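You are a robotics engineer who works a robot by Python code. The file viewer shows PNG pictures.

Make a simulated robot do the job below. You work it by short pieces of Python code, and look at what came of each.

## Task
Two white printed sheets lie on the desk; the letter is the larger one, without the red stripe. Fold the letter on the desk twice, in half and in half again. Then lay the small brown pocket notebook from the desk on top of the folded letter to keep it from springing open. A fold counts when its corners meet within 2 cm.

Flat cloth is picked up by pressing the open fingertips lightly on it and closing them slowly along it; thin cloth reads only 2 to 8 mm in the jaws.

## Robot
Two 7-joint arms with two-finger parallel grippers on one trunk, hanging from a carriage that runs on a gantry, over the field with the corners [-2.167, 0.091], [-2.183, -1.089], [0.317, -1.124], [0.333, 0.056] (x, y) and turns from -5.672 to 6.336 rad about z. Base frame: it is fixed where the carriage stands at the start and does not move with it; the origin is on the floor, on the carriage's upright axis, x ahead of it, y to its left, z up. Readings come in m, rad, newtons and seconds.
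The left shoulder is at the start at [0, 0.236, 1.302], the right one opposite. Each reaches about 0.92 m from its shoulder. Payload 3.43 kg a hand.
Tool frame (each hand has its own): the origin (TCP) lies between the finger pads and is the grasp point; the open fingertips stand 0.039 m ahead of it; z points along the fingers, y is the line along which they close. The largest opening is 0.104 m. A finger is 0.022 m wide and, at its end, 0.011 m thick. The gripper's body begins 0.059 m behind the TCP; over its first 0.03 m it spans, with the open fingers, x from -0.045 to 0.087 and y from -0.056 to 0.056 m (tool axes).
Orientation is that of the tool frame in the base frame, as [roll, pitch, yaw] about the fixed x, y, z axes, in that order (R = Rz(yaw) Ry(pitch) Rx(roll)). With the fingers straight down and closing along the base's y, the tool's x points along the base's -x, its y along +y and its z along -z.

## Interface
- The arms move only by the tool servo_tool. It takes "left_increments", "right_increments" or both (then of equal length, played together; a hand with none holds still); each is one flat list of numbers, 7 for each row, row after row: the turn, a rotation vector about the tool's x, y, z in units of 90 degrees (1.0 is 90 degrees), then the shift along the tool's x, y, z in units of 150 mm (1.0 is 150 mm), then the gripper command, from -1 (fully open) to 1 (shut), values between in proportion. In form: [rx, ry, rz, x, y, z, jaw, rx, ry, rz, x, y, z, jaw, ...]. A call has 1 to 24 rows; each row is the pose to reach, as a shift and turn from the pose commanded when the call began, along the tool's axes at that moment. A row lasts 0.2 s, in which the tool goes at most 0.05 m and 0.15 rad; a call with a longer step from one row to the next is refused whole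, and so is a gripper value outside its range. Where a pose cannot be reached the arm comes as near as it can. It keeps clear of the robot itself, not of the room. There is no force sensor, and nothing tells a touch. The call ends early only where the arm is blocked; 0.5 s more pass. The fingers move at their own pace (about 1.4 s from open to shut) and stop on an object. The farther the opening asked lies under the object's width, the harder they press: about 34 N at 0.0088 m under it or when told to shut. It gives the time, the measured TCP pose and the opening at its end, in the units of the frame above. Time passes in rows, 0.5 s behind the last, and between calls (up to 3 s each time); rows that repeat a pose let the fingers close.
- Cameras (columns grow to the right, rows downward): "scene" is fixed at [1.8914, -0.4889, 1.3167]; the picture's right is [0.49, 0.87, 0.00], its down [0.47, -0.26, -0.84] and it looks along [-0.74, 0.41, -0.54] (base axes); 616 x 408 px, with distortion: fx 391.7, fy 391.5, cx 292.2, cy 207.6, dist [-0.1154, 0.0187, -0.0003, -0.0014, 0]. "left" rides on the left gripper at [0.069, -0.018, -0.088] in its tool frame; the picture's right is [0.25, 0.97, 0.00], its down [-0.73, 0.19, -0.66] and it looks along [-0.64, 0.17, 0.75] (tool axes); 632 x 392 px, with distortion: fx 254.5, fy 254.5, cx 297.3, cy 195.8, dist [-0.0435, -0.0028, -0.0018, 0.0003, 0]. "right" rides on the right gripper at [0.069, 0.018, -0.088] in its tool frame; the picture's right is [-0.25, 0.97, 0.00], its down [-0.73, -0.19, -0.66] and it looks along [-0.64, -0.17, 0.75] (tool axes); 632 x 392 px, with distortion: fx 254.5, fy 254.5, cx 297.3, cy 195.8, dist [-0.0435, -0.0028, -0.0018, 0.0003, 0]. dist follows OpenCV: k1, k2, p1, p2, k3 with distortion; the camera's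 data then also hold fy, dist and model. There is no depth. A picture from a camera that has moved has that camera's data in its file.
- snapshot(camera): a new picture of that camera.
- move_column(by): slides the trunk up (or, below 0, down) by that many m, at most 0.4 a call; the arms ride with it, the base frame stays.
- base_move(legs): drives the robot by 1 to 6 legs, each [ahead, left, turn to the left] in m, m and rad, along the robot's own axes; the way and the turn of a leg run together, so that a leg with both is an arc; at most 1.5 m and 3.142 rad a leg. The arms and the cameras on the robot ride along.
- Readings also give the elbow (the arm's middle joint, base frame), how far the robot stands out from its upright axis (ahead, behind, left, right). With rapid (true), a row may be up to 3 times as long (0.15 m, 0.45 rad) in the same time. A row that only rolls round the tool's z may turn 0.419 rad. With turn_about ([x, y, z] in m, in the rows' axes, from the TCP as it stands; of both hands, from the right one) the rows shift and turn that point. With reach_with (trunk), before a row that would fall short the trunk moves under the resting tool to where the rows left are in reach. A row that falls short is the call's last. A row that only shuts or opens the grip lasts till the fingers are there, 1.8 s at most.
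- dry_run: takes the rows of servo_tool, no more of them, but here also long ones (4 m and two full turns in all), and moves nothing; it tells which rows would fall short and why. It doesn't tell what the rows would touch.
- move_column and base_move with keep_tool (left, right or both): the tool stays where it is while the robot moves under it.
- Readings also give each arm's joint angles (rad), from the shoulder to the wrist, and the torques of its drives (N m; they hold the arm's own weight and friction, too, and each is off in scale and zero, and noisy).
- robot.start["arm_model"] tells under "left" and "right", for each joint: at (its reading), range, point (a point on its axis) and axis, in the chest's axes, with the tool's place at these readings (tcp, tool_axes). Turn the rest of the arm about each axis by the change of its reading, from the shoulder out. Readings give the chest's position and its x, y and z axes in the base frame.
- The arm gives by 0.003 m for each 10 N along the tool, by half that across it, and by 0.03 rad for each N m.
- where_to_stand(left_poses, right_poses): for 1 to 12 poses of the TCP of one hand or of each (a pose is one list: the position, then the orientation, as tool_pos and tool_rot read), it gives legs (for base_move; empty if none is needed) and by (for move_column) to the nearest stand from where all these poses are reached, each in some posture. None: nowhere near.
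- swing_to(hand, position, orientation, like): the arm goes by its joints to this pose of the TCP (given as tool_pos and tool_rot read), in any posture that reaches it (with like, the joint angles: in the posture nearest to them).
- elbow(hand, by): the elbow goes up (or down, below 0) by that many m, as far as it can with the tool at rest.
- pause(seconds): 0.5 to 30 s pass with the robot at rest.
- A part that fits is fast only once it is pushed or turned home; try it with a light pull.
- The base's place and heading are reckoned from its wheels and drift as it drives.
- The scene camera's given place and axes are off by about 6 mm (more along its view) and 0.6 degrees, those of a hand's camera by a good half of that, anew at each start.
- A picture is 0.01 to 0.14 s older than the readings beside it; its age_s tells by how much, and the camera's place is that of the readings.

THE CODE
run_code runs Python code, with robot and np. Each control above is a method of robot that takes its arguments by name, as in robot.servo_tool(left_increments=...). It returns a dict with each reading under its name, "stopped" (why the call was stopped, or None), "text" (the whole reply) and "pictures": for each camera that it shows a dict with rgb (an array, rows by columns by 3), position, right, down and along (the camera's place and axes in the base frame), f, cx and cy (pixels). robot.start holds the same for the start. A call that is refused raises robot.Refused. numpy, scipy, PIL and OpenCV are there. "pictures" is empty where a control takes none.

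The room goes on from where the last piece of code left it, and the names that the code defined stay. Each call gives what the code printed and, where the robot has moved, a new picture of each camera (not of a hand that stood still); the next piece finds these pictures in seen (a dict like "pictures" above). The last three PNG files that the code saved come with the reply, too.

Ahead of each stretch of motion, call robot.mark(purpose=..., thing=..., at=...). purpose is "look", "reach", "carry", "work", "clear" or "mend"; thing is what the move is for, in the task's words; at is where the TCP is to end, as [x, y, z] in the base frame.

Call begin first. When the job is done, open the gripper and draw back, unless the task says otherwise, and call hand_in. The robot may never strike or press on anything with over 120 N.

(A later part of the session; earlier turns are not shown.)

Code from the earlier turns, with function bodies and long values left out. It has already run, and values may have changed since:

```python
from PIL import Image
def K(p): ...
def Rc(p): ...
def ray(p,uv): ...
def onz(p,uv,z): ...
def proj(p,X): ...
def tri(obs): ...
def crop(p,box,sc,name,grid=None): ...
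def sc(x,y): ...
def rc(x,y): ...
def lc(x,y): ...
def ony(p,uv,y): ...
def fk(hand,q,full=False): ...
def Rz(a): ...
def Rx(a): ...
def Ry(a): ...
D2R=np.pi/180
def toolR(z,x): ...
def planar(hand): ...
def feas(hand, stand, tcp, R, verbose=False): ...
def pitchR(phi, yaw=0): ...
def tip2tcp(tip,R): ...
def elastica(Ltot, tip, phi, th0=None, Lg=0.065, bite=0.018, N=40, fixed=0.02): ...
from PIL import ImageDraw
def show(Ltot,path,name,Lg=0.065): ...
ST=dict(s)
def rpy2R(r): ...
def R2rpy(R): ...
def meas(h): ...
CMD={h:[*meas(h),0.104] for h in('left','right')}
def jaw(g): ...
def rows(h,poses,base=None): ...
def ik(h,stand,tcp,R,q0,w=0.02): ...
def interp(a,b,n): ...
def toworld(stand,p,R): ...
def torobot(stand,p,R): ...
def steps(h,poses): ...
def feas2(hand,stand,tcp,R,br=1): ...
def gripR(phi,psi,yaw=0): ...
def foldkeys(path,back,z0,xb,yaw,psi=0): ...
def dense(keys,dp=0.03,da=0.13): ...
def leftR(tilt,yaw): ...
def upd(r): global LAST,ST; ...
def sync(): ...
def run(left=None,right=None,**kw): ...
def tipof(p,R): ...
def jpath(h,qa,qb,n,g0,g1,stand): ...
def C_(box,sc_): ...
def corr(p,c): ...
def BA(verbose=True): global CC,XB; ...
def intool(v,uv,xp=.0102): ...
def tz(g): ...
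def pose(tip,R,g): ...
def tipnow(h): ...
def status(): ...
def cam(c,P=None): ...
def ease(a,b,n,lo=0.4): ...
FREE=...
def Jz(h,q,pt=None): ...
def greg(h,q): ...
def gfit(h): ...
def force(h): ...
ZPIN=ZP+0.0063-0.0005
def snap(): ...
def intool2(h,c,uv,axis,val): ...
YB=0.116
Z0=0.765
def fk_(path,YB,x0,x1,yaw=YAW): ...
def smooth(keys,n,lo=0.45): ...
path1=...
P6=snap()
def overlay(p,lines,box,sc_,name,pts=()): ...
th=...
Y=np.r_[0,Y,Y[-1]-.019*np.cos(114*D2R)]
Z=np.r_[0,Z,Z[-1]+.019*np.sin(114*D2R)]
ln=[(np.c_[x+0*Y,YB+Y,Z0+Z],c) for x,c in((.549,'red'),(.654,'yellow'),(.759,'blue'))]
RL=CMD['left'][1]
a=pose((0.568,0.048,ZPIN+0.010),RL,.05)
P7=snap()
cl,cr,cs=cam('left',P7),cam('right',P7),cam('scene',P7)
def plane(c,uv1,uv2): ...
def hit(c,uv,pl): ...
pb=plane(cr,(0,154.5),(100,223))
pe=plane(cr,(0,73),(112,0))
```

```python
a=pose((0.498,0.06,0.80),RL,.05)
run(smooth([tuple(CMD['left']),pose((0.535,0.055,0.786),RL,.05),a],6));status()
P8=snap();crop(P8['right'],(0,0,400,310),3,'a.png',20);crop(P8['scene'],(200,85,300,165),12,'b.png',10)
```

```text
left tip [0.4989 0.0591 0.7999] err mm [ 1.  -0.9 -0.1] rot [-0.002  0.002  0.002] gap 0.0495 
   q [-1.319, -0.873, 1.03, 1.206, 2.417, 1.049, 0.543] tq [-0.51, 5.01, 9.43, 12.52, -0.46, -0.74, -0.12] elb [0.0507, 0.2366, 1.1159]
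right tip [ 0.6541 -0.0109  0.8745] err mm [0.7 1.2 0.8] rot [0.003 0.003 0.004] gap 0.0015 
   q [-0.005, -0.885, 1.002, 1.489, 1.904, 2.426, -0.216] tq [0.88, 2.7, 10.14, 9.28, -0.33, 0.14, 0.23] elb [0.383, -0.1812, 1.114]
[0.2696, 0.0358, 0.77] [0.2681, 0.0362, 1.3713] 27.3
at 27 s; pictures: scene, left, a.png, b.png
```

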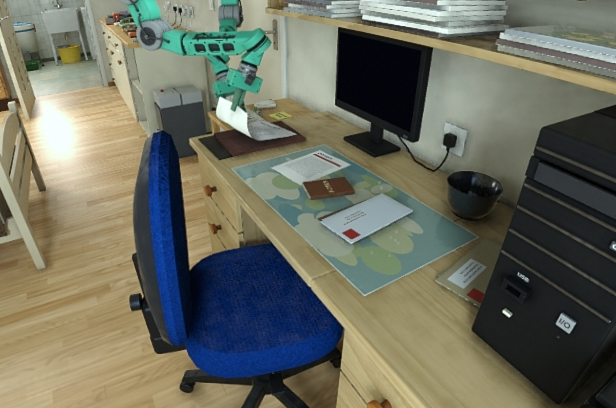

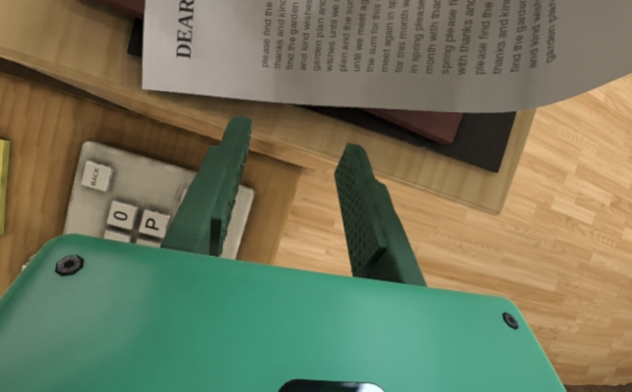

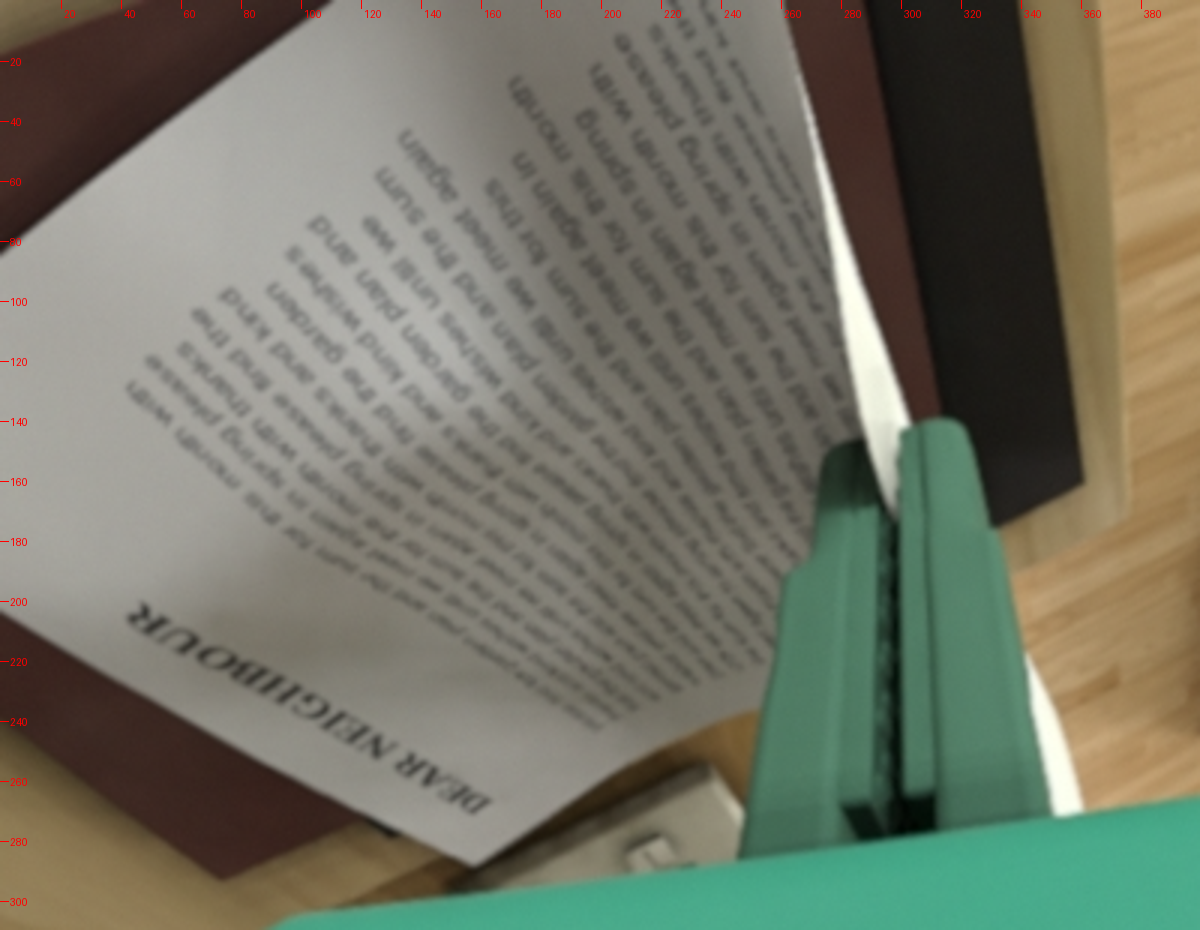

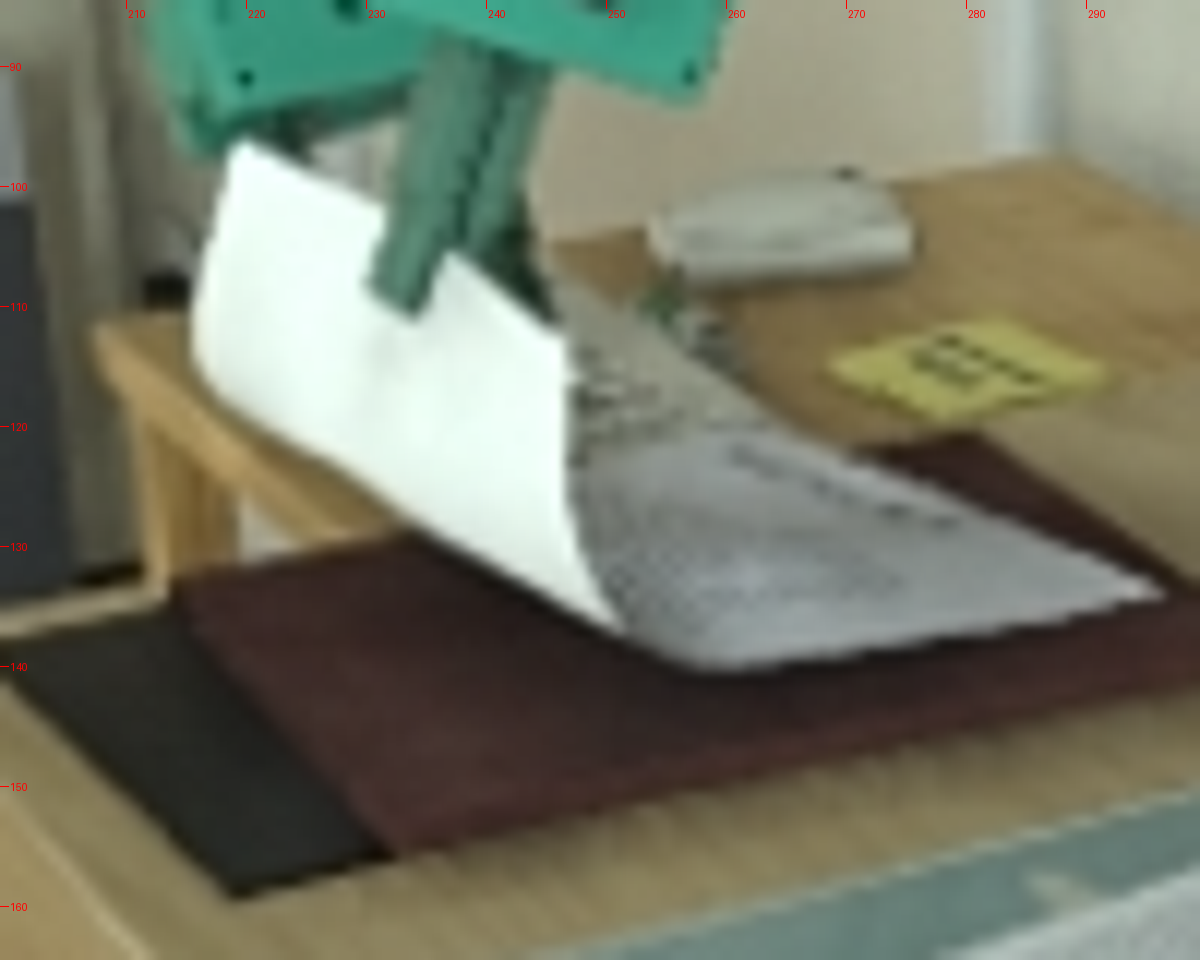

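```python
FREE.append(('left',ST['left_joint angles'],ST['left_joint torques']))
P8=snap();cl,cr,cs=cam('left',P8),cam('right',P8),cam('scene',P8)
print('B',tri([(cl,(141.5,88.5)),(cr,(157.5,288.5))]))
pb=plane(cr,(0,203),(100,262));pe=plane(cr,(0,84.5),(110,0))
print('C',hit(cs,(296.5,134),pb),hit(cs,(296.5,134),pe),onz(cs,(296.5,134),.764))
print('right edge',[hit(cs,uv,pe) for uv in[(285,136.3),(270,138.8),(260,140.2)]])
LE=[(200,93),(260,99),(330,105.5),(400,110),(460,112),(520,109),(570,96),(610,81),(631,72)]
for x in (.52,.535,.55): print(x,[np.round(hit(cl,uv,(np.array([x,0,0]),np.array([1,0,0.])))[1:],3).tolist() for uv in LE])
for uv in [(200,259),(220,248),(240,239)]:
    o,d=ray(cr,uv);ts=np.linspace(.1,.4,600);U=proj(cl,o+ts[:,None]*d);f=np.interp(U[:,0],*np.array([(141.5,88.5)]+LE).T)-U[:,1];i=np.argmin(abs(f));print(uv,o+ts[i]*d,U[i])
for uv in [(215.3,110),(215.8,115),(217,104),(219.5,96.5)]:
    o,d=ray(cs,uv);ts=np.linspace(1.35,1.6,600);U=proj(cl,o+ts[:,None]*d);f=np.interp(U[:,0],*np.array([(141.5,88.5)]+LE).T)-U[:,1];i=np.argmin(abs(f));print(uv,o+ts[i]*d,U[i])
for nm_,uv,x in [('A',(219.5,96.3),.551),('D',(246.3,113),.757)]: print(nm_,hit(cs,uv,(np.array([x,0,0]),np.array([1,0,0.]))))
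print('right profile',[np.round(hit(cs,uv,(np.array([x,0,0]),np.array([1,0,0.])))[1:],3).tolist() for uv,x in [((246.3,118),.757),((246.3,125),.756),((248,131),.755),((251.5,137),.752),((256,139.8),.748),((262,140.2),.744),((275,138),.735)]])
crop(P8['right'],(250,60,370,290),5,'a.png',10)
```

```text
B (array([0.5077, 0.1573, 0.765 ]), [0.0006, 0.0006])
C [0.7172 0.1987 0.7648] [0.7107 0.2025 0.7618] [0.7155 0.1997 0.764 ]
right edge [array([0.7214, 0.1482, 0.7677]), array([0.7343, 0.0814, 0.7768]), array([0.7423, 0.0391, 0.7836])]
0.52 [[0.13, 0.744], [0.086, 0.783], [0.052, 0.816], [0.029, 0.842], [0.017, 0.86], [0.011, 0.876], [0.012, 0.89], [0.015, 0.899], [0.017, 0.904]]
0.535 [[0.152, 0.663], [0.09, 0.719], [0.041, 0.766], [0.01, 0.802], [-0.008, 0.827], [-0.017, 0.85], [-0.015, 0.87], [-0.011, 0.883], [-0.008, 0.89]]
0.55 [[0.174, 0.582], [0.094, 0.655], [0.031, 0.715], [-0.01, 0.762], [-0.033, 0.795], [-0.044, 0.825], [-0.041, 0.85], [-0.036, 0.867], [-0.033, 0.875]]
(200, 259) [0.5212 0.0985 0.7669] [241.1097  97.1609]
(220, 248) [0.5262 0.0729 0.7709] [282.336  100.9529]
(240, 239) [0.5306 0.0488 0.777 ] [322.024  104.4844]
(215.3, 110) [ 0.5541 -0.0464  0.8522] [585.7073  89.9643]
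(215.8, 115) [ 0.5512 -0.0455  0.8323] [537.0642 104.6514]
(217, 104) [ 0.5519 -0.0369  0.8724] [628.1121  73.4887]
(219.5, 96.5) [ 0.5398 -0.0206  0.8943] [671.6786  72.5185]
A [ 0.551  -0.0244  0.8985]
D [ 0.757  -0.0111  0.8939]
right profile [[-0.012, 0.877], [-0.013, 0.853], [-0.008, 0.831], [0.004, 0.806], [0.022, 0.791], [0.046, 0.783], [0.101, 0.776]]
at 27 s; pictures: a.png
```

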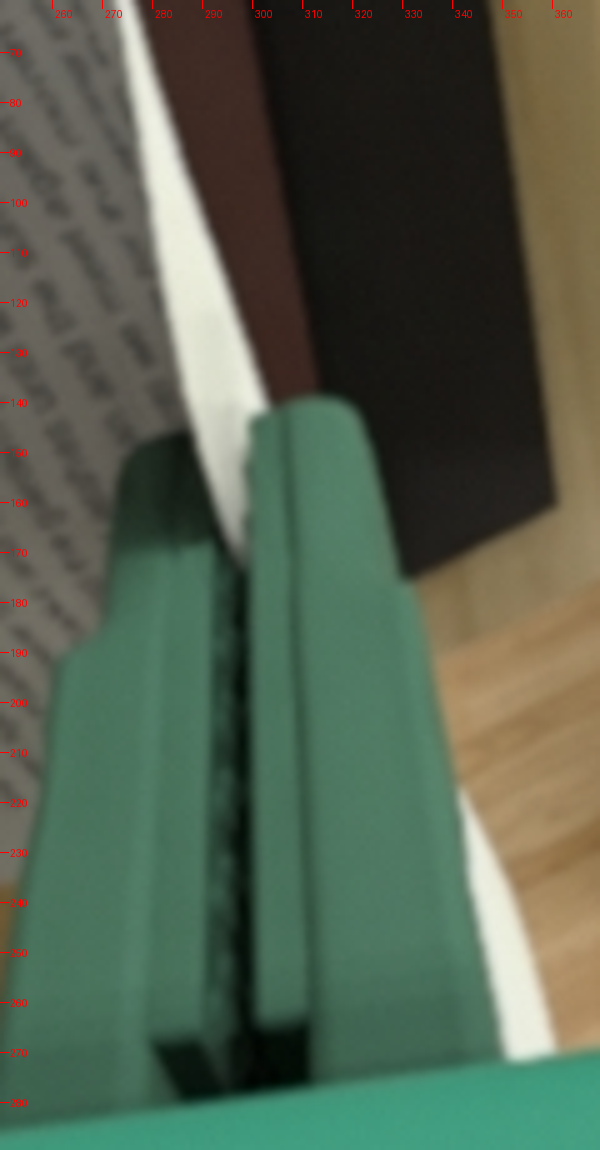

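```python
for Lg in (0.06,0.08):
  for h,ph,ys in [(.109,114,(-.13,-.16,-.19,-.22)),(.109,95,(-.13,-.16,-.19,-.22)),(.08,130,(-.05,-.08,-.11,-.14)),(.06,138,(-.02,-.05,-.08,-.11)),(.04,142,(.0,-.02,-.05,-.08)),(.025,142,(.0,-.02,-.05)),(.01,142,(.0,-.02,-.05))]:
    out=[]
    for y in ys:
        th=None
        for yy,zz,pp in [(-.2,.1,80),(y,max(h,.06),ph),(y,h,ph)]: th,Y,Z,Fy,Nn,km=elastica(.297,(yy,zz),pp,th,Lg=Lg,N=30,fixed=0.002)
        out.append('%.2f:%.2f'%(y,Fy/Nn))
    print(Lg,h,ph,out)
r=upd(robot.pause(seconds=2));P9=snap()
print('B',tri([(cam('left',P9),(141.5,88.5)),(cam('right',P9),(157.5,288.5))]))
d=np.abs(P9['right']['rgb'].astype(int)-P8['right']['rgb']).sum(2);print(d.mean(),(d>60).sum())
Image.fromarray(np.hstack([P9['right']['rgb'][:,:400],np.clip(d*2,0,255).astype(np.uint8)[:,:400,None].repeat(3,2)])).save('a.png')
```

```text
0.06 0.109 114 ['-0.13:0.26', '-0.16:0.27', '-0.19:0.10', '-0.22:-1.67']
0.06 0.109 95 ['-0.13:0.28', '-0.16:0.32', '-0.19:0.28', '-0.22:-0.60']
0.06 0.08 130 ['-0.05:0.11', '-0.08:0.13', '-0.11:0.16', '-0.14:0.20']
0.06 0.06 138 ['-0.02:0.05', '-0.05:0.05', '-0.08:0.06', '-0.11:0.09']
0.06 0.04 142 ['0.00:-0.01', '-0.02:-0.01', '-0.05:-0.02', '-0.08:-0.02']
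0.06 0.025 142 ['0.00:-0.06', '-0.02:-0.07', '-0.05:-0.08']
0.06 0.01 142 ['0.00:-0.11', '-0.02:-0.13', '-0.05:-0.15']
0.08 0.109 114 ['-0.13:0.33', '-0.16:0.38', '-0.19:0.22', '-0.22:-3.18']
0.08 0.109 95 ['-0.13:0.34', '-0.16:0.43', '-0.19:0.46', '-0.22:-0.62']
0.08 0.08 130 ['-0.05:0.09', '-0.08:0.12', '-0.11:0.17', '-0.14:0.23']
0.08 0.06 138 ['-0.02:-0.00', '-0.05:0.01', '-0.08:0.03', '-0.11:0.07']
0.08 0.04 142 ['0.00:-0.08', '-0.02:-0.09', '-0.05:-0.08', '-0.08:-0.07']
0.08 0.025 142 ['0.00:-0.14', '-0.02:-0.16', '-0.05:-0.16']
0.08 0.01 142 ['0.00:-0.21', '-0.02:-0.23', '-0.05:-0.25']
B (array([0.5078, 0.1573, 0.7651]), [0.0006, 0.0006])
21.535459990958408 0
at 29 s; pictures: scene, a.png
```

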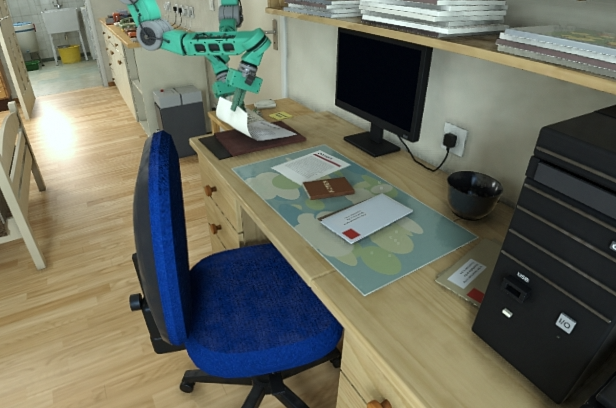

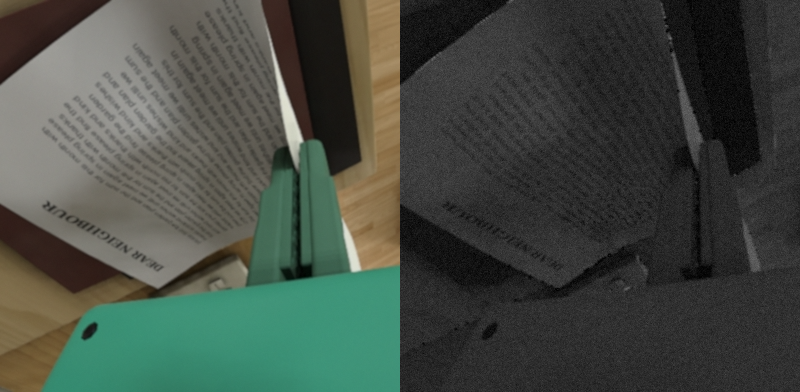

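```python
import time;t0=time.time()
for y in (-.19,-.17,-.14,-.11):
  for h in (.11,.09,.07,.05,.035):
    out=[]
    for ph in (114,128,142):
        th=None
        for yy,zz,pp in [(-.2,.1,80),(y,h,ph)]: th,Y,Z,Fy,Nn,km=elastica(.297,(yy,zz),pp,th,Lg=0.07,N=30,fixed=0.002)
        out.append('%d: %.2f R%.3f'%(ph,Fy/Nn,1/km))
    print(y,h,out)
print(time.time()-t0)
```

```text
-0.19 0.11 ['114: 0.14 R0.065', '128: -0.14 R0.053', '142: -0.61 R0.035']
-0.19 0.09 ['114: 0.34 R0.039', '128: 0.21 R0.044', '142: -0.00 R0.047']
-0.19 0.07 ['114: 0.36 R0.024', '128: 0.31 R0.027', '142: 0.22 R0.030']
-0.19 0.05 ['114: 0.49 R0.021', '128: 0.24 R0.017', '142: 0.21 R0.018']
-0.19 0.035 ['114: 0.12 R0.011', '128: 0.12 R0.012', '142: 0.11 R0.013']
-0.17 0.11 ['114: 0.31 R0.047', '128: 0.19 R0.053', '142: 0.01 R0.055']
-0.17 0.09 ['114: 0.34 R0.032', '128: 0.29 R0.035', '142: 0.20 R0.039']
-0.17 0.07 ['114: 0.28 R0.022', '128: 0.26 R0.024', '142: 0.23 R0.026']
-0.17 0.05 ['114: 0.15 R0.015', '128: 0.15 R0.016', '142: 0.15 R0.018']
-0.17 0.035 ['114: 0.02 R0.012', '128: 0.03 R0.013', '142: 0.04 R0.013']
-0.14 0.11 ['114: 0.31 R0.036', '128: 0.28 R0.040', '142: 0.22 R0.045']
-0.14 0.09 ['114: 0.27 R0.027', '128: 0.25 R0.030', '142: 0.23 R0.032']
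-0.14 0.07 ['114: 0.18 R0.020', '128: 0.18 R0.022', '142: 0.18 R0.024']
-0.14 0.05 ['114: 0.06 R0.016', '128: 0.07 R0.017', '142: 0.07 R0.018']
-0.14 0.035 ['114: -0.06 R0.013', '128: -0.04 R0.014', '142: -0.02 R0.015']
-0.11 0.11 ['114: 0.27 R0.032', '128: 0.26 R0.035', '142: 0.24 R0.038']
-0.11 0.09 ['114: 0.20 R0.025', '128: 0.20 R0.027', '142: 0.20 R0.030']
-0.11 0.07 ['114: 0.11 R0.020', '128: 0.12 R0.022', '142: 0.12 R0.023']
-0.11 0.05 ['114: 0.00 R0.017', '128: 0.01 R0.018', '142: 0.02 R0.019']
-0.11 0.035 ['114: -0.09 R0.015', '128: -0.07 R0.015', '142: -0.06 R0.016']
4.837887763977051
at 29 s; pictures: none, as the robot has not moved
```

```python
def fkeys(path,M,yaw,a=0.0):
    return [pose(np.array([M[0],M[1],Z0])+Rz(yaw)@[a,y,z],pitchR(ph,yaw*w),0.0) for y,z,ph,w in path]
M1=np.array([0.6116,0.1785]);Y1=11.5*D2R
path=[(-.19,.100,124,.5),(-.178,.088,133,.9),(-.155,.071,138,1),(-.125,.059,140,1),(-.09,.051,141,1),(-.055,.043,141,1),(-.033,.036,141,1)]
K1=fkeys(path,M1,Y1)
Kend=fkeys([(-.021,.01,141,1)],M1,Y1)
stand=(0.2681,0.0362,0.77,1.3713)
for p,R,_ in K1+Kend:
    mg,q=feas2('right',stand,p,R);pts=fk('right',q,True)[2]@Rz(stand[2]).T+[stand[0],stand[1],stand[3]];print(round(mg,2),q,pts[3],pts[5])
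pr=smooth([tuple(CMD['right'])]+K1,14);print(steps('right',pr));dr=robot.dry_run(right_increments=rows('right',pr+Kend))['text'];print(dr)
assert dr.startswith('every')
robot.mark(purpose='work',thing='letter',at=Kend[0][0].tolist())
run(None,pr);status()
P10=snap();crop(P10['scene'],(200,65,330,165),10,'b.png',10);Image.fromarray(P10['left']['rgb']).resize((1264,784),Image.BICUBIC).save('a.png');crop(P10['right'],(0,0,632,310),2,'c.png',20)
```

```text
0.23 [-0.1269 -0.9022  1.1877  1.2048  1.7614  2.4586 -0.2133] [ 0.404  -0.1686  1.1265] [0.6364 0.1224 1.0588]
0.23 [-0.2365 -0.8831  1.4303  0.783   1.7095  2.4192 -0.1189] [ 0.4276 -0.1406  1.1502] [0.6185 0.1609 1.024 ]
0.22 [-0.3119 -0.6968  1.3883  0.5588  1.6611  2.4618 -0.0796] [ 0.4456 -0.1082  1.1467] [0.6079 0.1968 0.9924]
0.25 [-0.3679 -0.5089  1.3865  0.2926  1.7114  2.4296  0.0267] [ 0.4615 -0.07    1.1557] [0.6008 0.2315 0.9743]
0.19 [-0.4194 -0.3066  1.1963  0.2805  1.6807  2.5033  0.0123] [ 0.4697 -0.0399  1.1445] [0.5933 0.2683 0.9631]
0.17 [-0.461  -0.1142  0.9938  0.2906  1.6817  2.5397  0.0207] [ 0.4757 -0.0105  1.1365] [0.5863 0.3026 0.9551]
0.17 [-0.4846  0.0293  0.8977  0.2032  1.7499  2.482   0.1043] [0.481  0.0157 1.1427] [0.582  0.3242 0.9481]
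0.24 [-0.4966  0.1959  0.6215  0.2728  1.8117  2.4182  0.1792] [0.4847 0.0339 1.1295] [0.5796 0.3359 0.9221]
(np.float64(0.0204), 0.0846)
every row is in reach
left tip [0.499  0.0593 0.7995] err mm [ 1.1 -0.7 -0.5] rot [-0.001  0.002  0.001] gap 0.0495 
   q [-1.319, -0.869, 1.026, 1.201, 2.417, 1.045, 0.545] tq [0.21, 4.63, 9.72, 13.23, -0.37, -0.73, -0.11] elb [0.0508, 0.237, 1.1146]
right tip [0.6207 0.147  0.8027] err mm [2.4 1.  1.9] rot [0.003 0.002 0.003] gap 0.0015 
   q [-0.482, 0.026, 0.726, 0.454, 1.618, 2.632, -0.051] tq [1.37, 13.57, 11.69, 7.78, -0.36, 0.15, 0.1] elb [0.4754, 0.003, 1.1178]
[0.2696, 0.0358, 0.77] [0.2682, 0.0355, 1.3739] 33.1
at 33 s; pictures: scene, right, b.png, a.png, c.png
```

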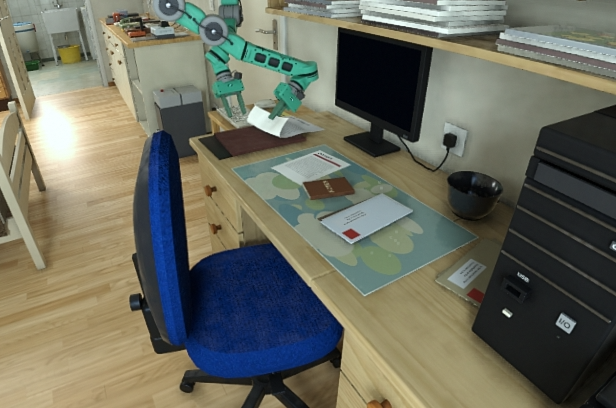

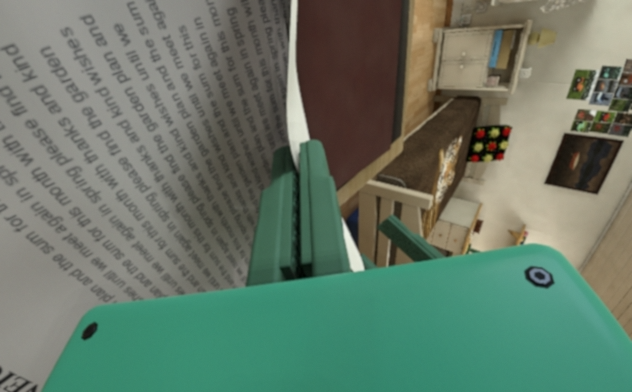

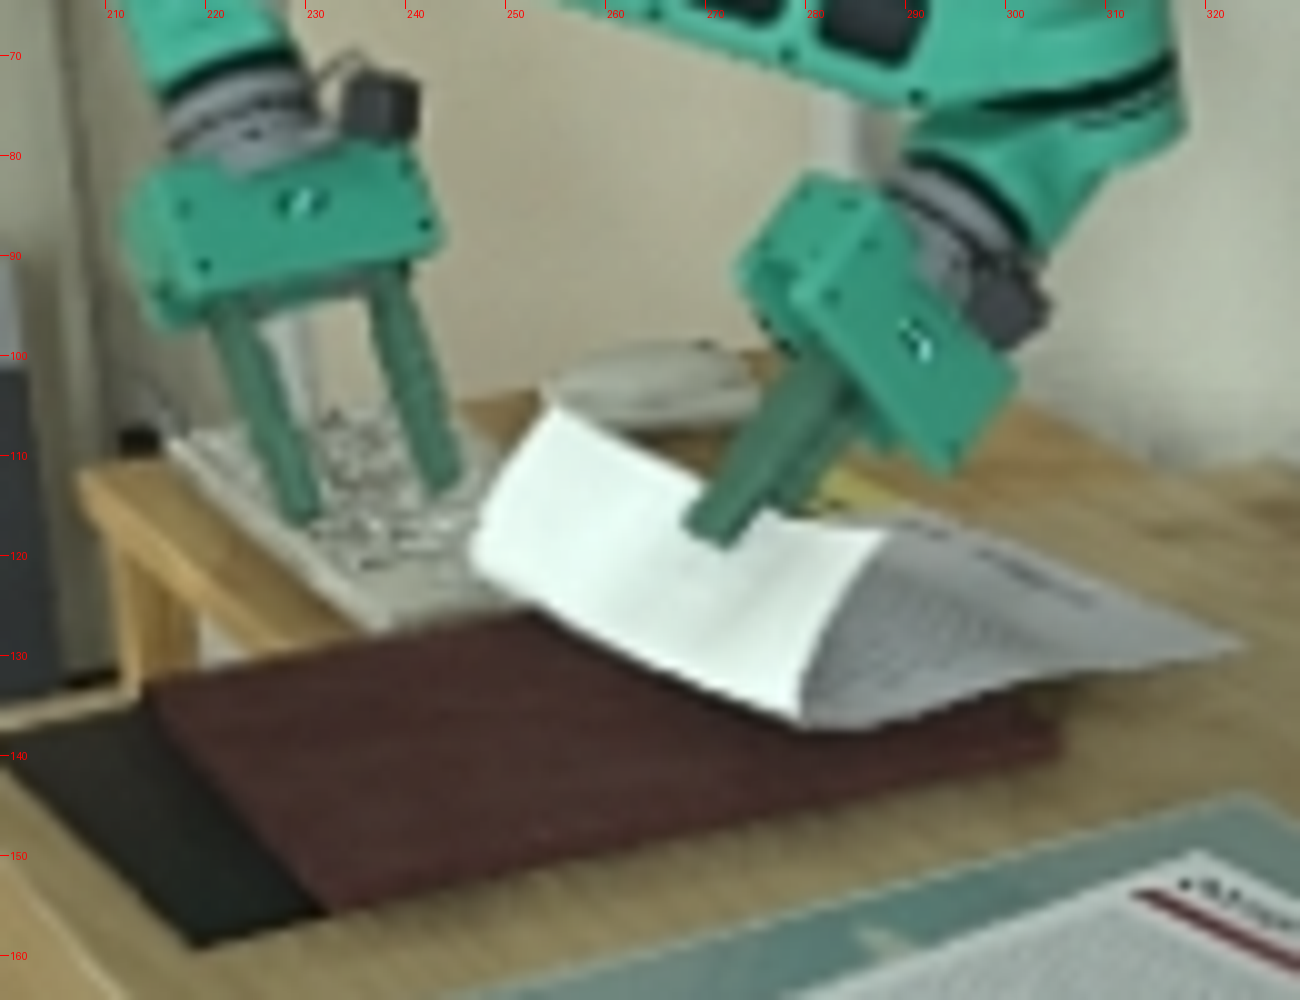

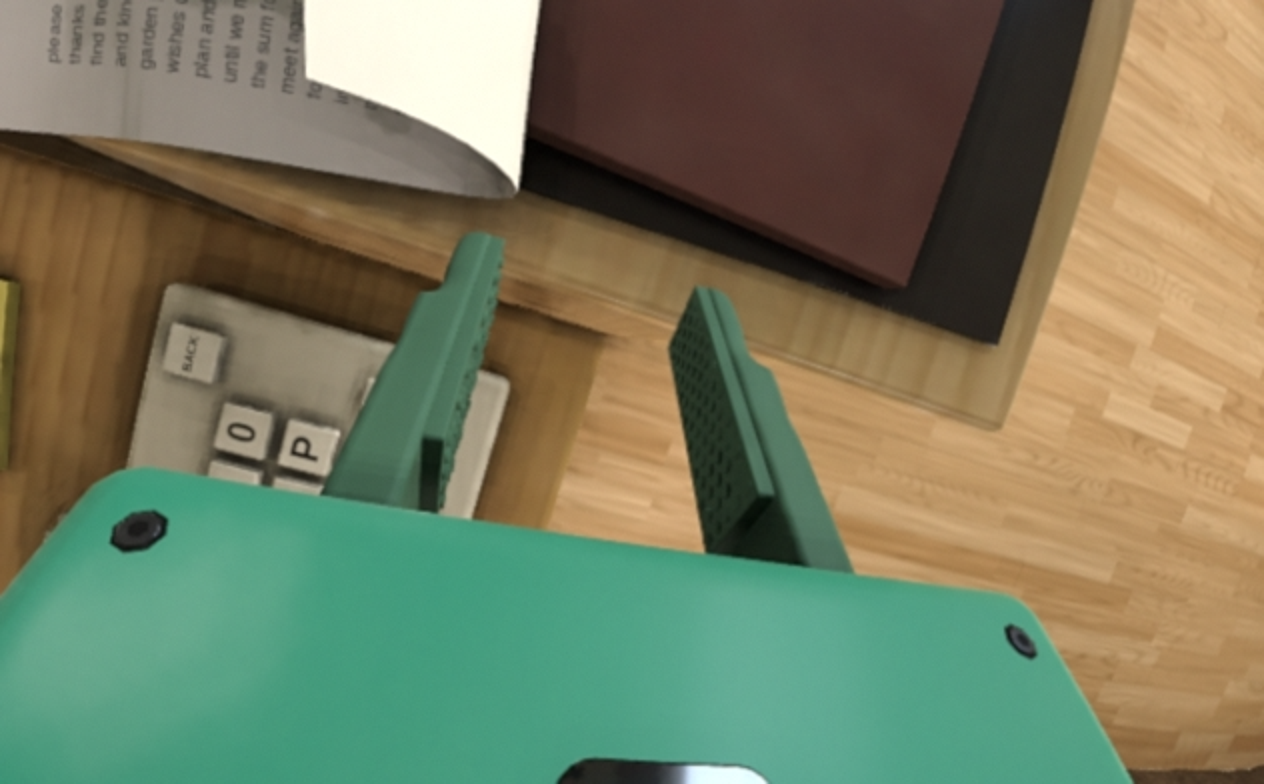

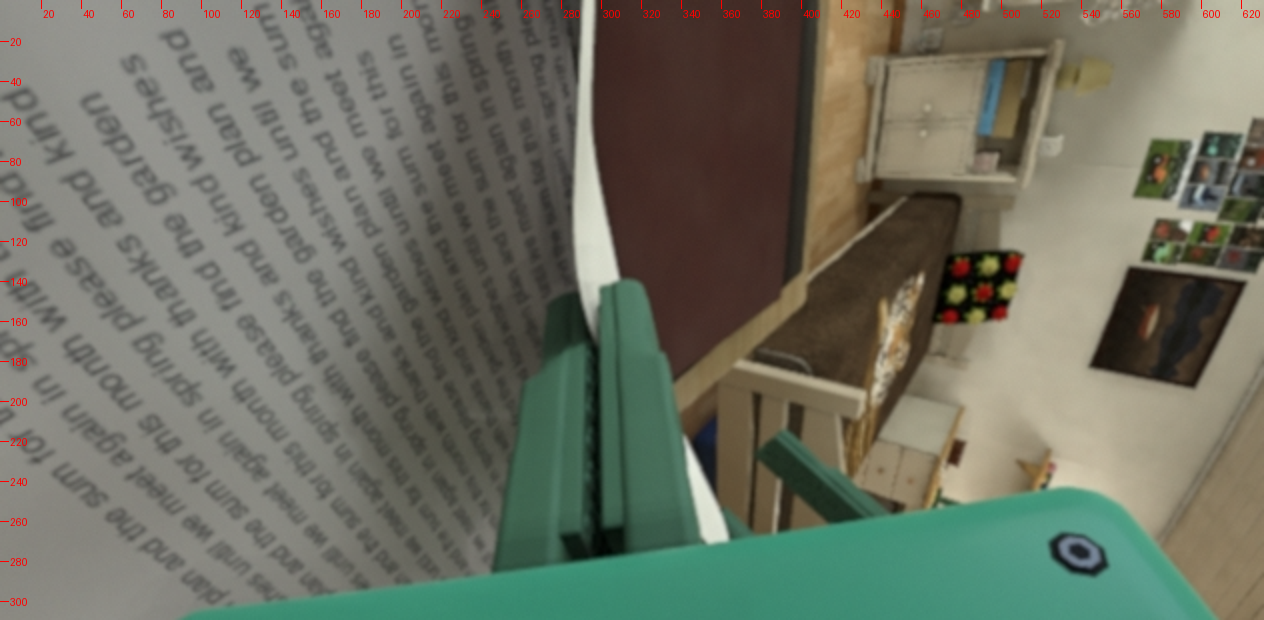

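```python
cl,cr,cs=cam('left',P10),cam('right',P10),cam('scene',P10)
print('A',tri([(cl,(153,38.5)),(cs,(255,104.5))]))
print('C',onz(cs,(324,129),.765),onz(cs,(324,129),.755),'B',onz(cs,(281,111),.765),onz(cs,(281,111),.755))
print('left edge',[onz(cl,uv,.765) for uv in[(0,64.5),(60,70),(120,79)]],[onz(cl,uv,.757) for uv in[(0,64.5),(60,70)]])
print('bend left',tri([(cl,(259,95)),(cs,(246.5,119))]))
print('bend right',onz(cs,(279.5,135.5),.775),onz(cs,(284,137.5),.765))
p,R=meas('right');print('grip edge',p+R@[-.105,0,.001],p+R@[.105,0,.001],proj(cs,[p+R@[-.105,0,.001],p+R@[.105,0,.001]]))
crop(P10['scene'],(240,95,340,150),12,'b.png',10)
```

```text
A (array([0.5177, 0.1274, 0.8327]), [0.0008, 0.0008])
C [0.7264 0.3138 0.765 ] [0.7052 0.3285 0.755 ] B [0.4609 0.2724 0.765 ] [0.4348 0.2863 0.755 ]
left edge [array([0.4976, 0.243 , 0.765 ]), array([0.5044, 0.2066, 0.765 ]), array([0.5096, 0.1715, 0.765 ])] [array([0.4982, 0.2507, 0.757 ]), array([0.5053, 0.2127, 0.757 ])]
bend left (array([0.5221, 0.087 , 0.7828]), [0.0003, 0.0003])
bend right [0.7205 0.1264 0.775 ] [0.7237 0.1428 0.765 ]
grip edge [0.5149 0.1398 0.8145] [0.7206 0.1823 0.8143] [[257.6135 108.3998]
 [293.034  122.2751]]
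at 33 s; pictures: b.png
```

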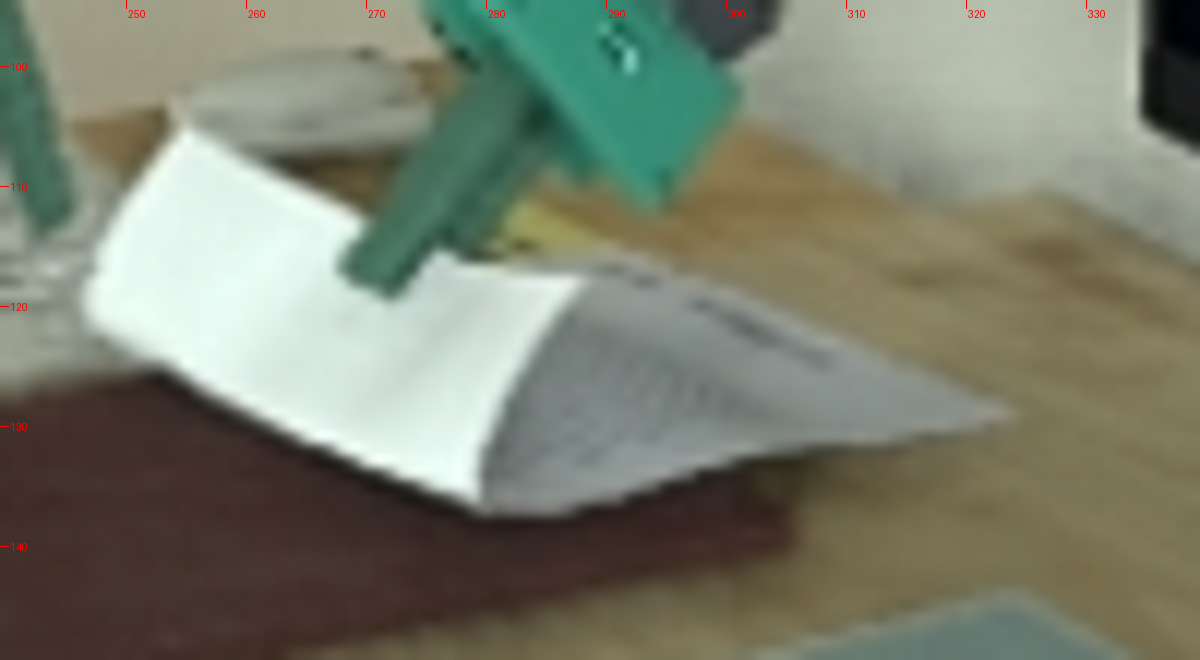

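```python
keys=[tuple(CMD['right']),pose((0.632,0.09,0.838),pitchR(131,8*D2R),0),pose((0.650,0.0,0.858),pitchR(118,2*D2R),0),pose((0.662,-0.085,0.865),pitchR(108,-1*D2R),0)]
pr=smooth(keys,14);print(steps('right',pr));dr=robot.dry_run(right_increments=rows('right',pr))['text'];print(dr)
assert dr.startswith('every')
robot.mark(purpose='mend',thing='letter',at=keys[-1][0].tolist())
run(None,pr);status()
P11=snap();crop(P11['scene'],(180,75,310,165),10,'b.png',10);Image.fromarray(P11['left']['rgb']).resize((1264,784),Image.BICUBIC).save('a.png');crop(P11['right'],(0,0,400,310),3,'c.png',20)
```

```text
(np.float64(0.021), 0.0531)
every row is in reach
left tip [0.499  0.0593 0.7995] err mm [ 1.1 -0.7 -0.5] rot [-0.001  0.002  0.001] gap 0.0495 
   q [-1.319, -0.89, 1.058, 1.197, 2.417, 1.052, 0.539] tq [-0.08, 5.08, 9.52, 13.0, -0.45, -0.72, -0.1] elb [0.0503, 0.2352, 1.1124]
right tip [ 0.6615 -0.0843  0.8674] err mm [-0.5  0.8  2.7] rot [0.004 0.001 0.001] gap 0.0015 
   q [0.291, -1.054, 0.969, 1.663, 2.126, 2.14, -0.265] tq [1.28, 0.34, 8.47, 9.24, -0.21, 0.19, 0.23] elb [0.3311, -0.1866, 1.1249]
[0.2696, 0.0358, 0.77] [0.2688, 0.036, 1.3673] 36.4
at 36 s; pictures: scene, right, b.png, a.png, c.png
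```

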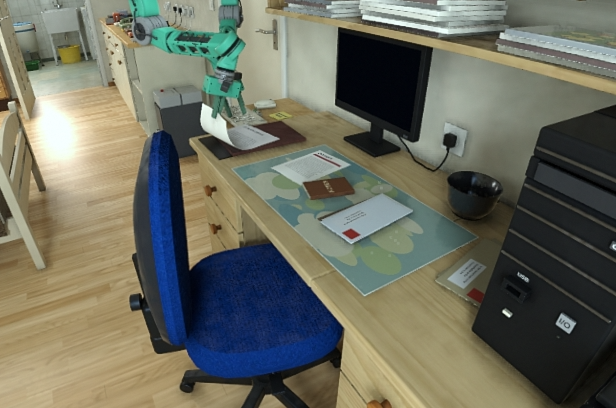

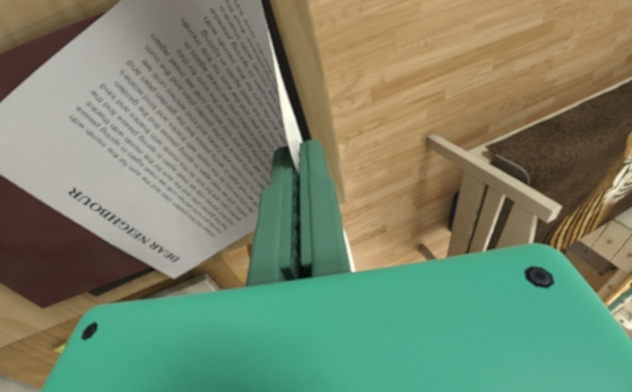

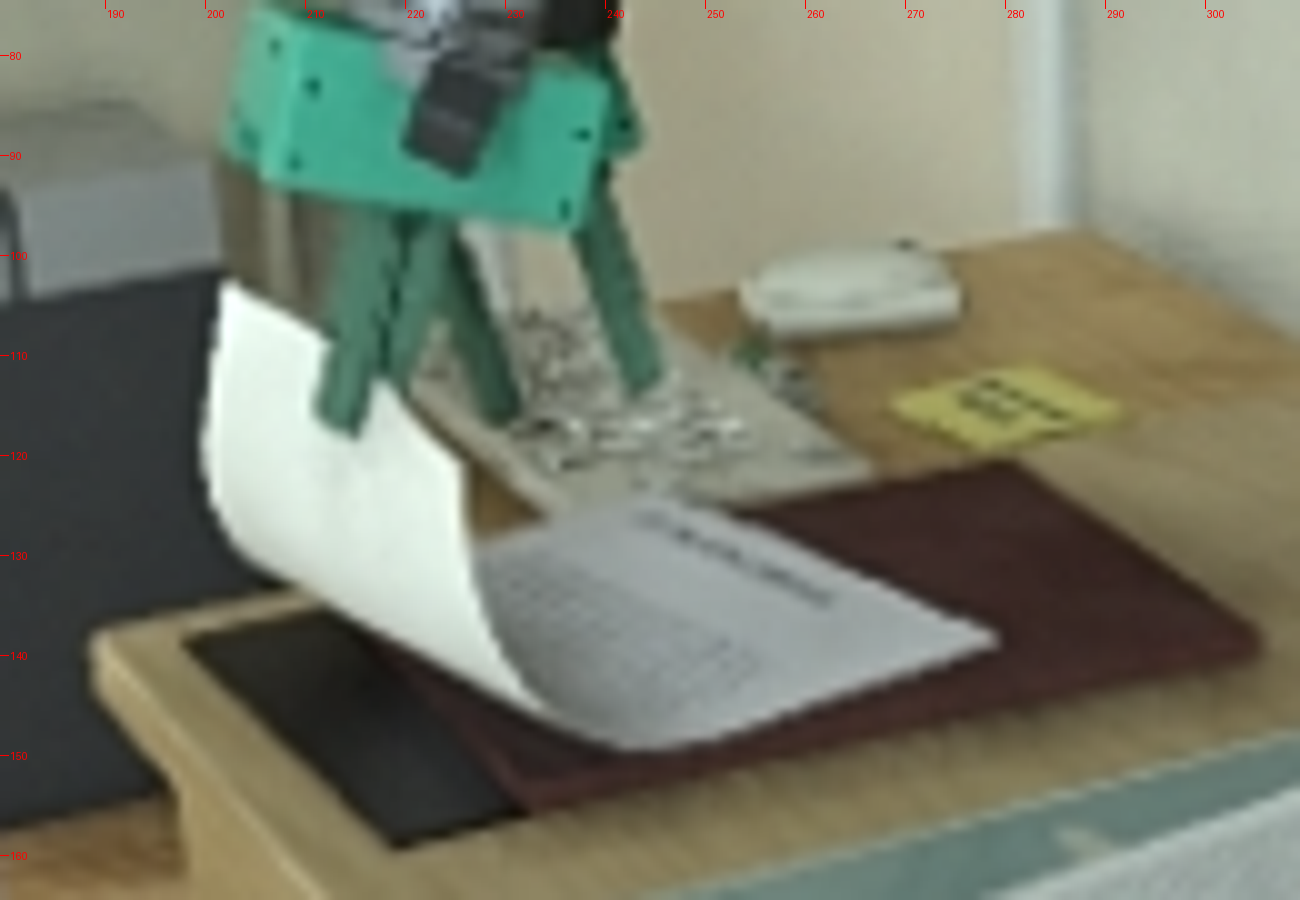

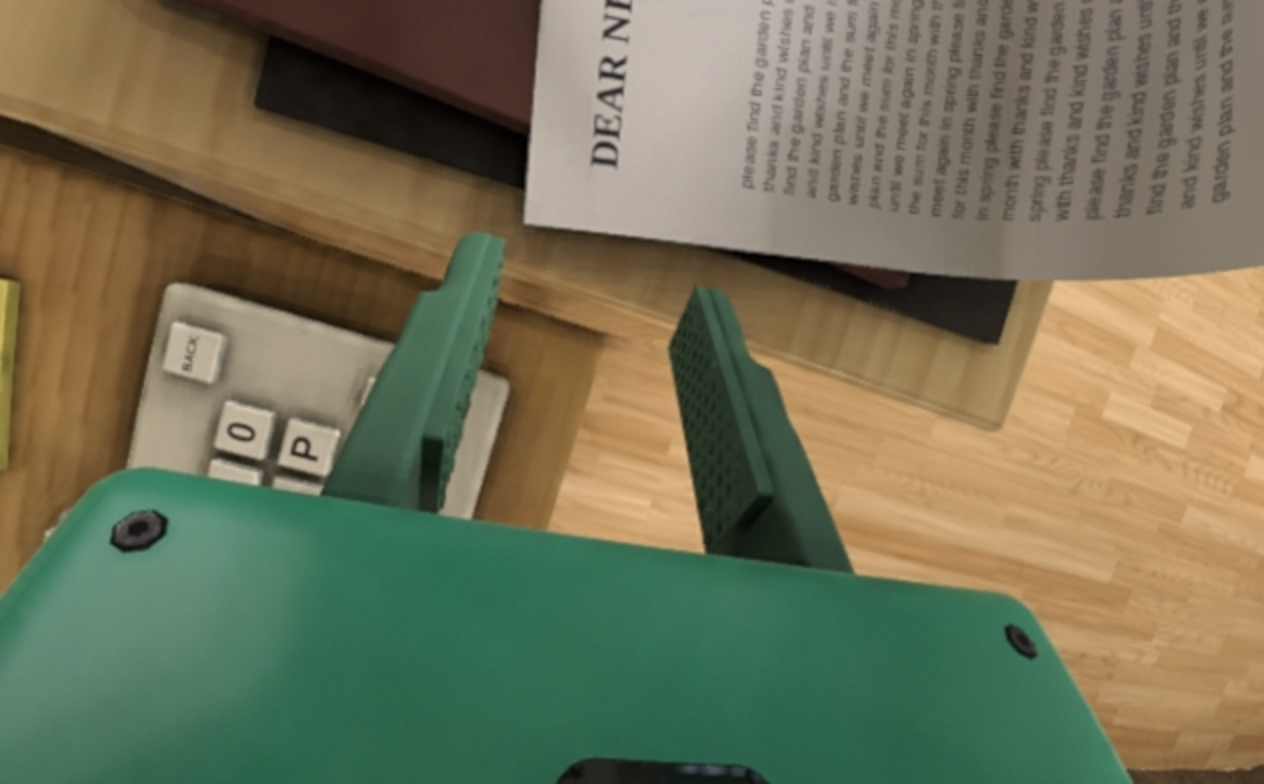

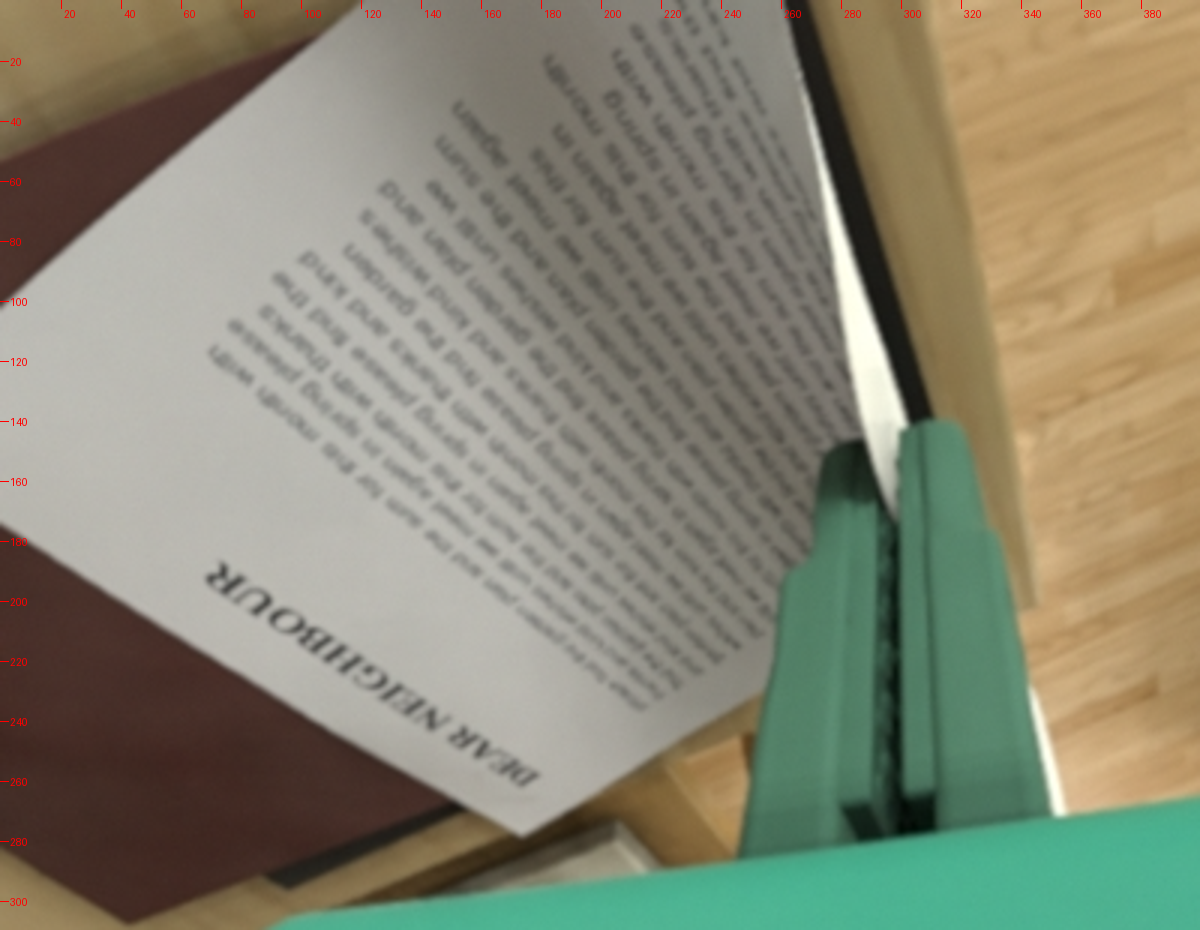

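```python
cl,cr,cs=cam('left',P11),cam('right',P11),cam('scene',P11)
B=tri([(cl,(262.5,111.5)),(cr,(174,278.5))]);print('B',B)
pb=plane(cr,(0,174),(100,238));pe=plane(cr,(0,102),(120,0))
print('C',hit(cs,(279.5,138.3),pb),hit(cs,(279.5,138.3),pe),onz(cs,(279.5,138.3),.765))
print('right edge',[hit(cs,uv,pe) for uv in[(268,141.7),(255,146.5),(245,149.3)]])
LE=[(262.5,111.5),(350,122),(430,132),(500,138),(550,139),(600,136.5),(631,132)]
for uv in [(200,263),(220,251.5),(250,234)]:
    o,d=ray(cr,uv);ts=np.linspace(.1,.4,600);U=proj(cl,o+ts[:,None]*d);f=np.interp(U[:,0],*np.array(LE).T)-U[:,1];i=np.argmin(abs(f));print(uv,o+ts[i]*d,U[i])
p,R=meas('right');E=[p+R@[-.105,0,.001],p+R@[.105,0,.001]];print('grip edge',E,proj(cs,E))
G=p+R@[0,0,.001]
for nm_,uv in [('A',(202,102.5)),('D',(225.8,120.5))]:
    o,d=ray(cs,uv);ts=np.linspace(1.1,1.7,1200);X=o+ts[:,None]*d;f=np.linalg.norm(X-G,axis=1)-.104;i=np.where(np.diff(np.sign(f)))[0];print(nm_,[(X[j],R.T@(X[j]-p)) for j in i])
```

```text
B (array([0.5171, 0.0829, 0.7638]), [0.0006, 0.0006])
C [0.7305 0.1209 0.769 ] [0.7218 0.1254 0.7649] [0.722  0.1253 0.765 ]
right edge [array([0.7324, 0.0741, 0.7668]), array([0.7444, 0.0182, 0.7656]), array([ 0.7527, -0.0227,  0.7678])]
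(200, 263) [0.5249 0.045  0.7655] [320.9219 118.453 ]
(220, 251.5) [ 0.6465 -0.0322  0.8862] [368.6717 124.3435]
(250, 234) [ 0.538  -0.0218  0.7682] [414.4698 130.3171]
grip edge [array([ 0.5566, -0.0769,  0.8852]), array([ 0.7666, -0.0803,  0.8849])] [[206.4704 102.7566]
 [227.4873 120.4557]]
A [(array([ 0.7222, -0.1418,  0.9414]), array([ 0.0615,  0.0765, -0.0337])), (array([ 0.5591, -0.0938,  0.8897]), array([-0.1022,  0.0174,  0.0018]))]
D [(array([ 0.7655, -0.0855,  0.8855]), array([0.104 , 0.0051, 0.0021])), (array([ 0.5982, -0.0258,  0.8219]), array([-0.0642, -0.0686,  0.0454]))]
at 36 s; pictures: none, as the robot has not moved
```

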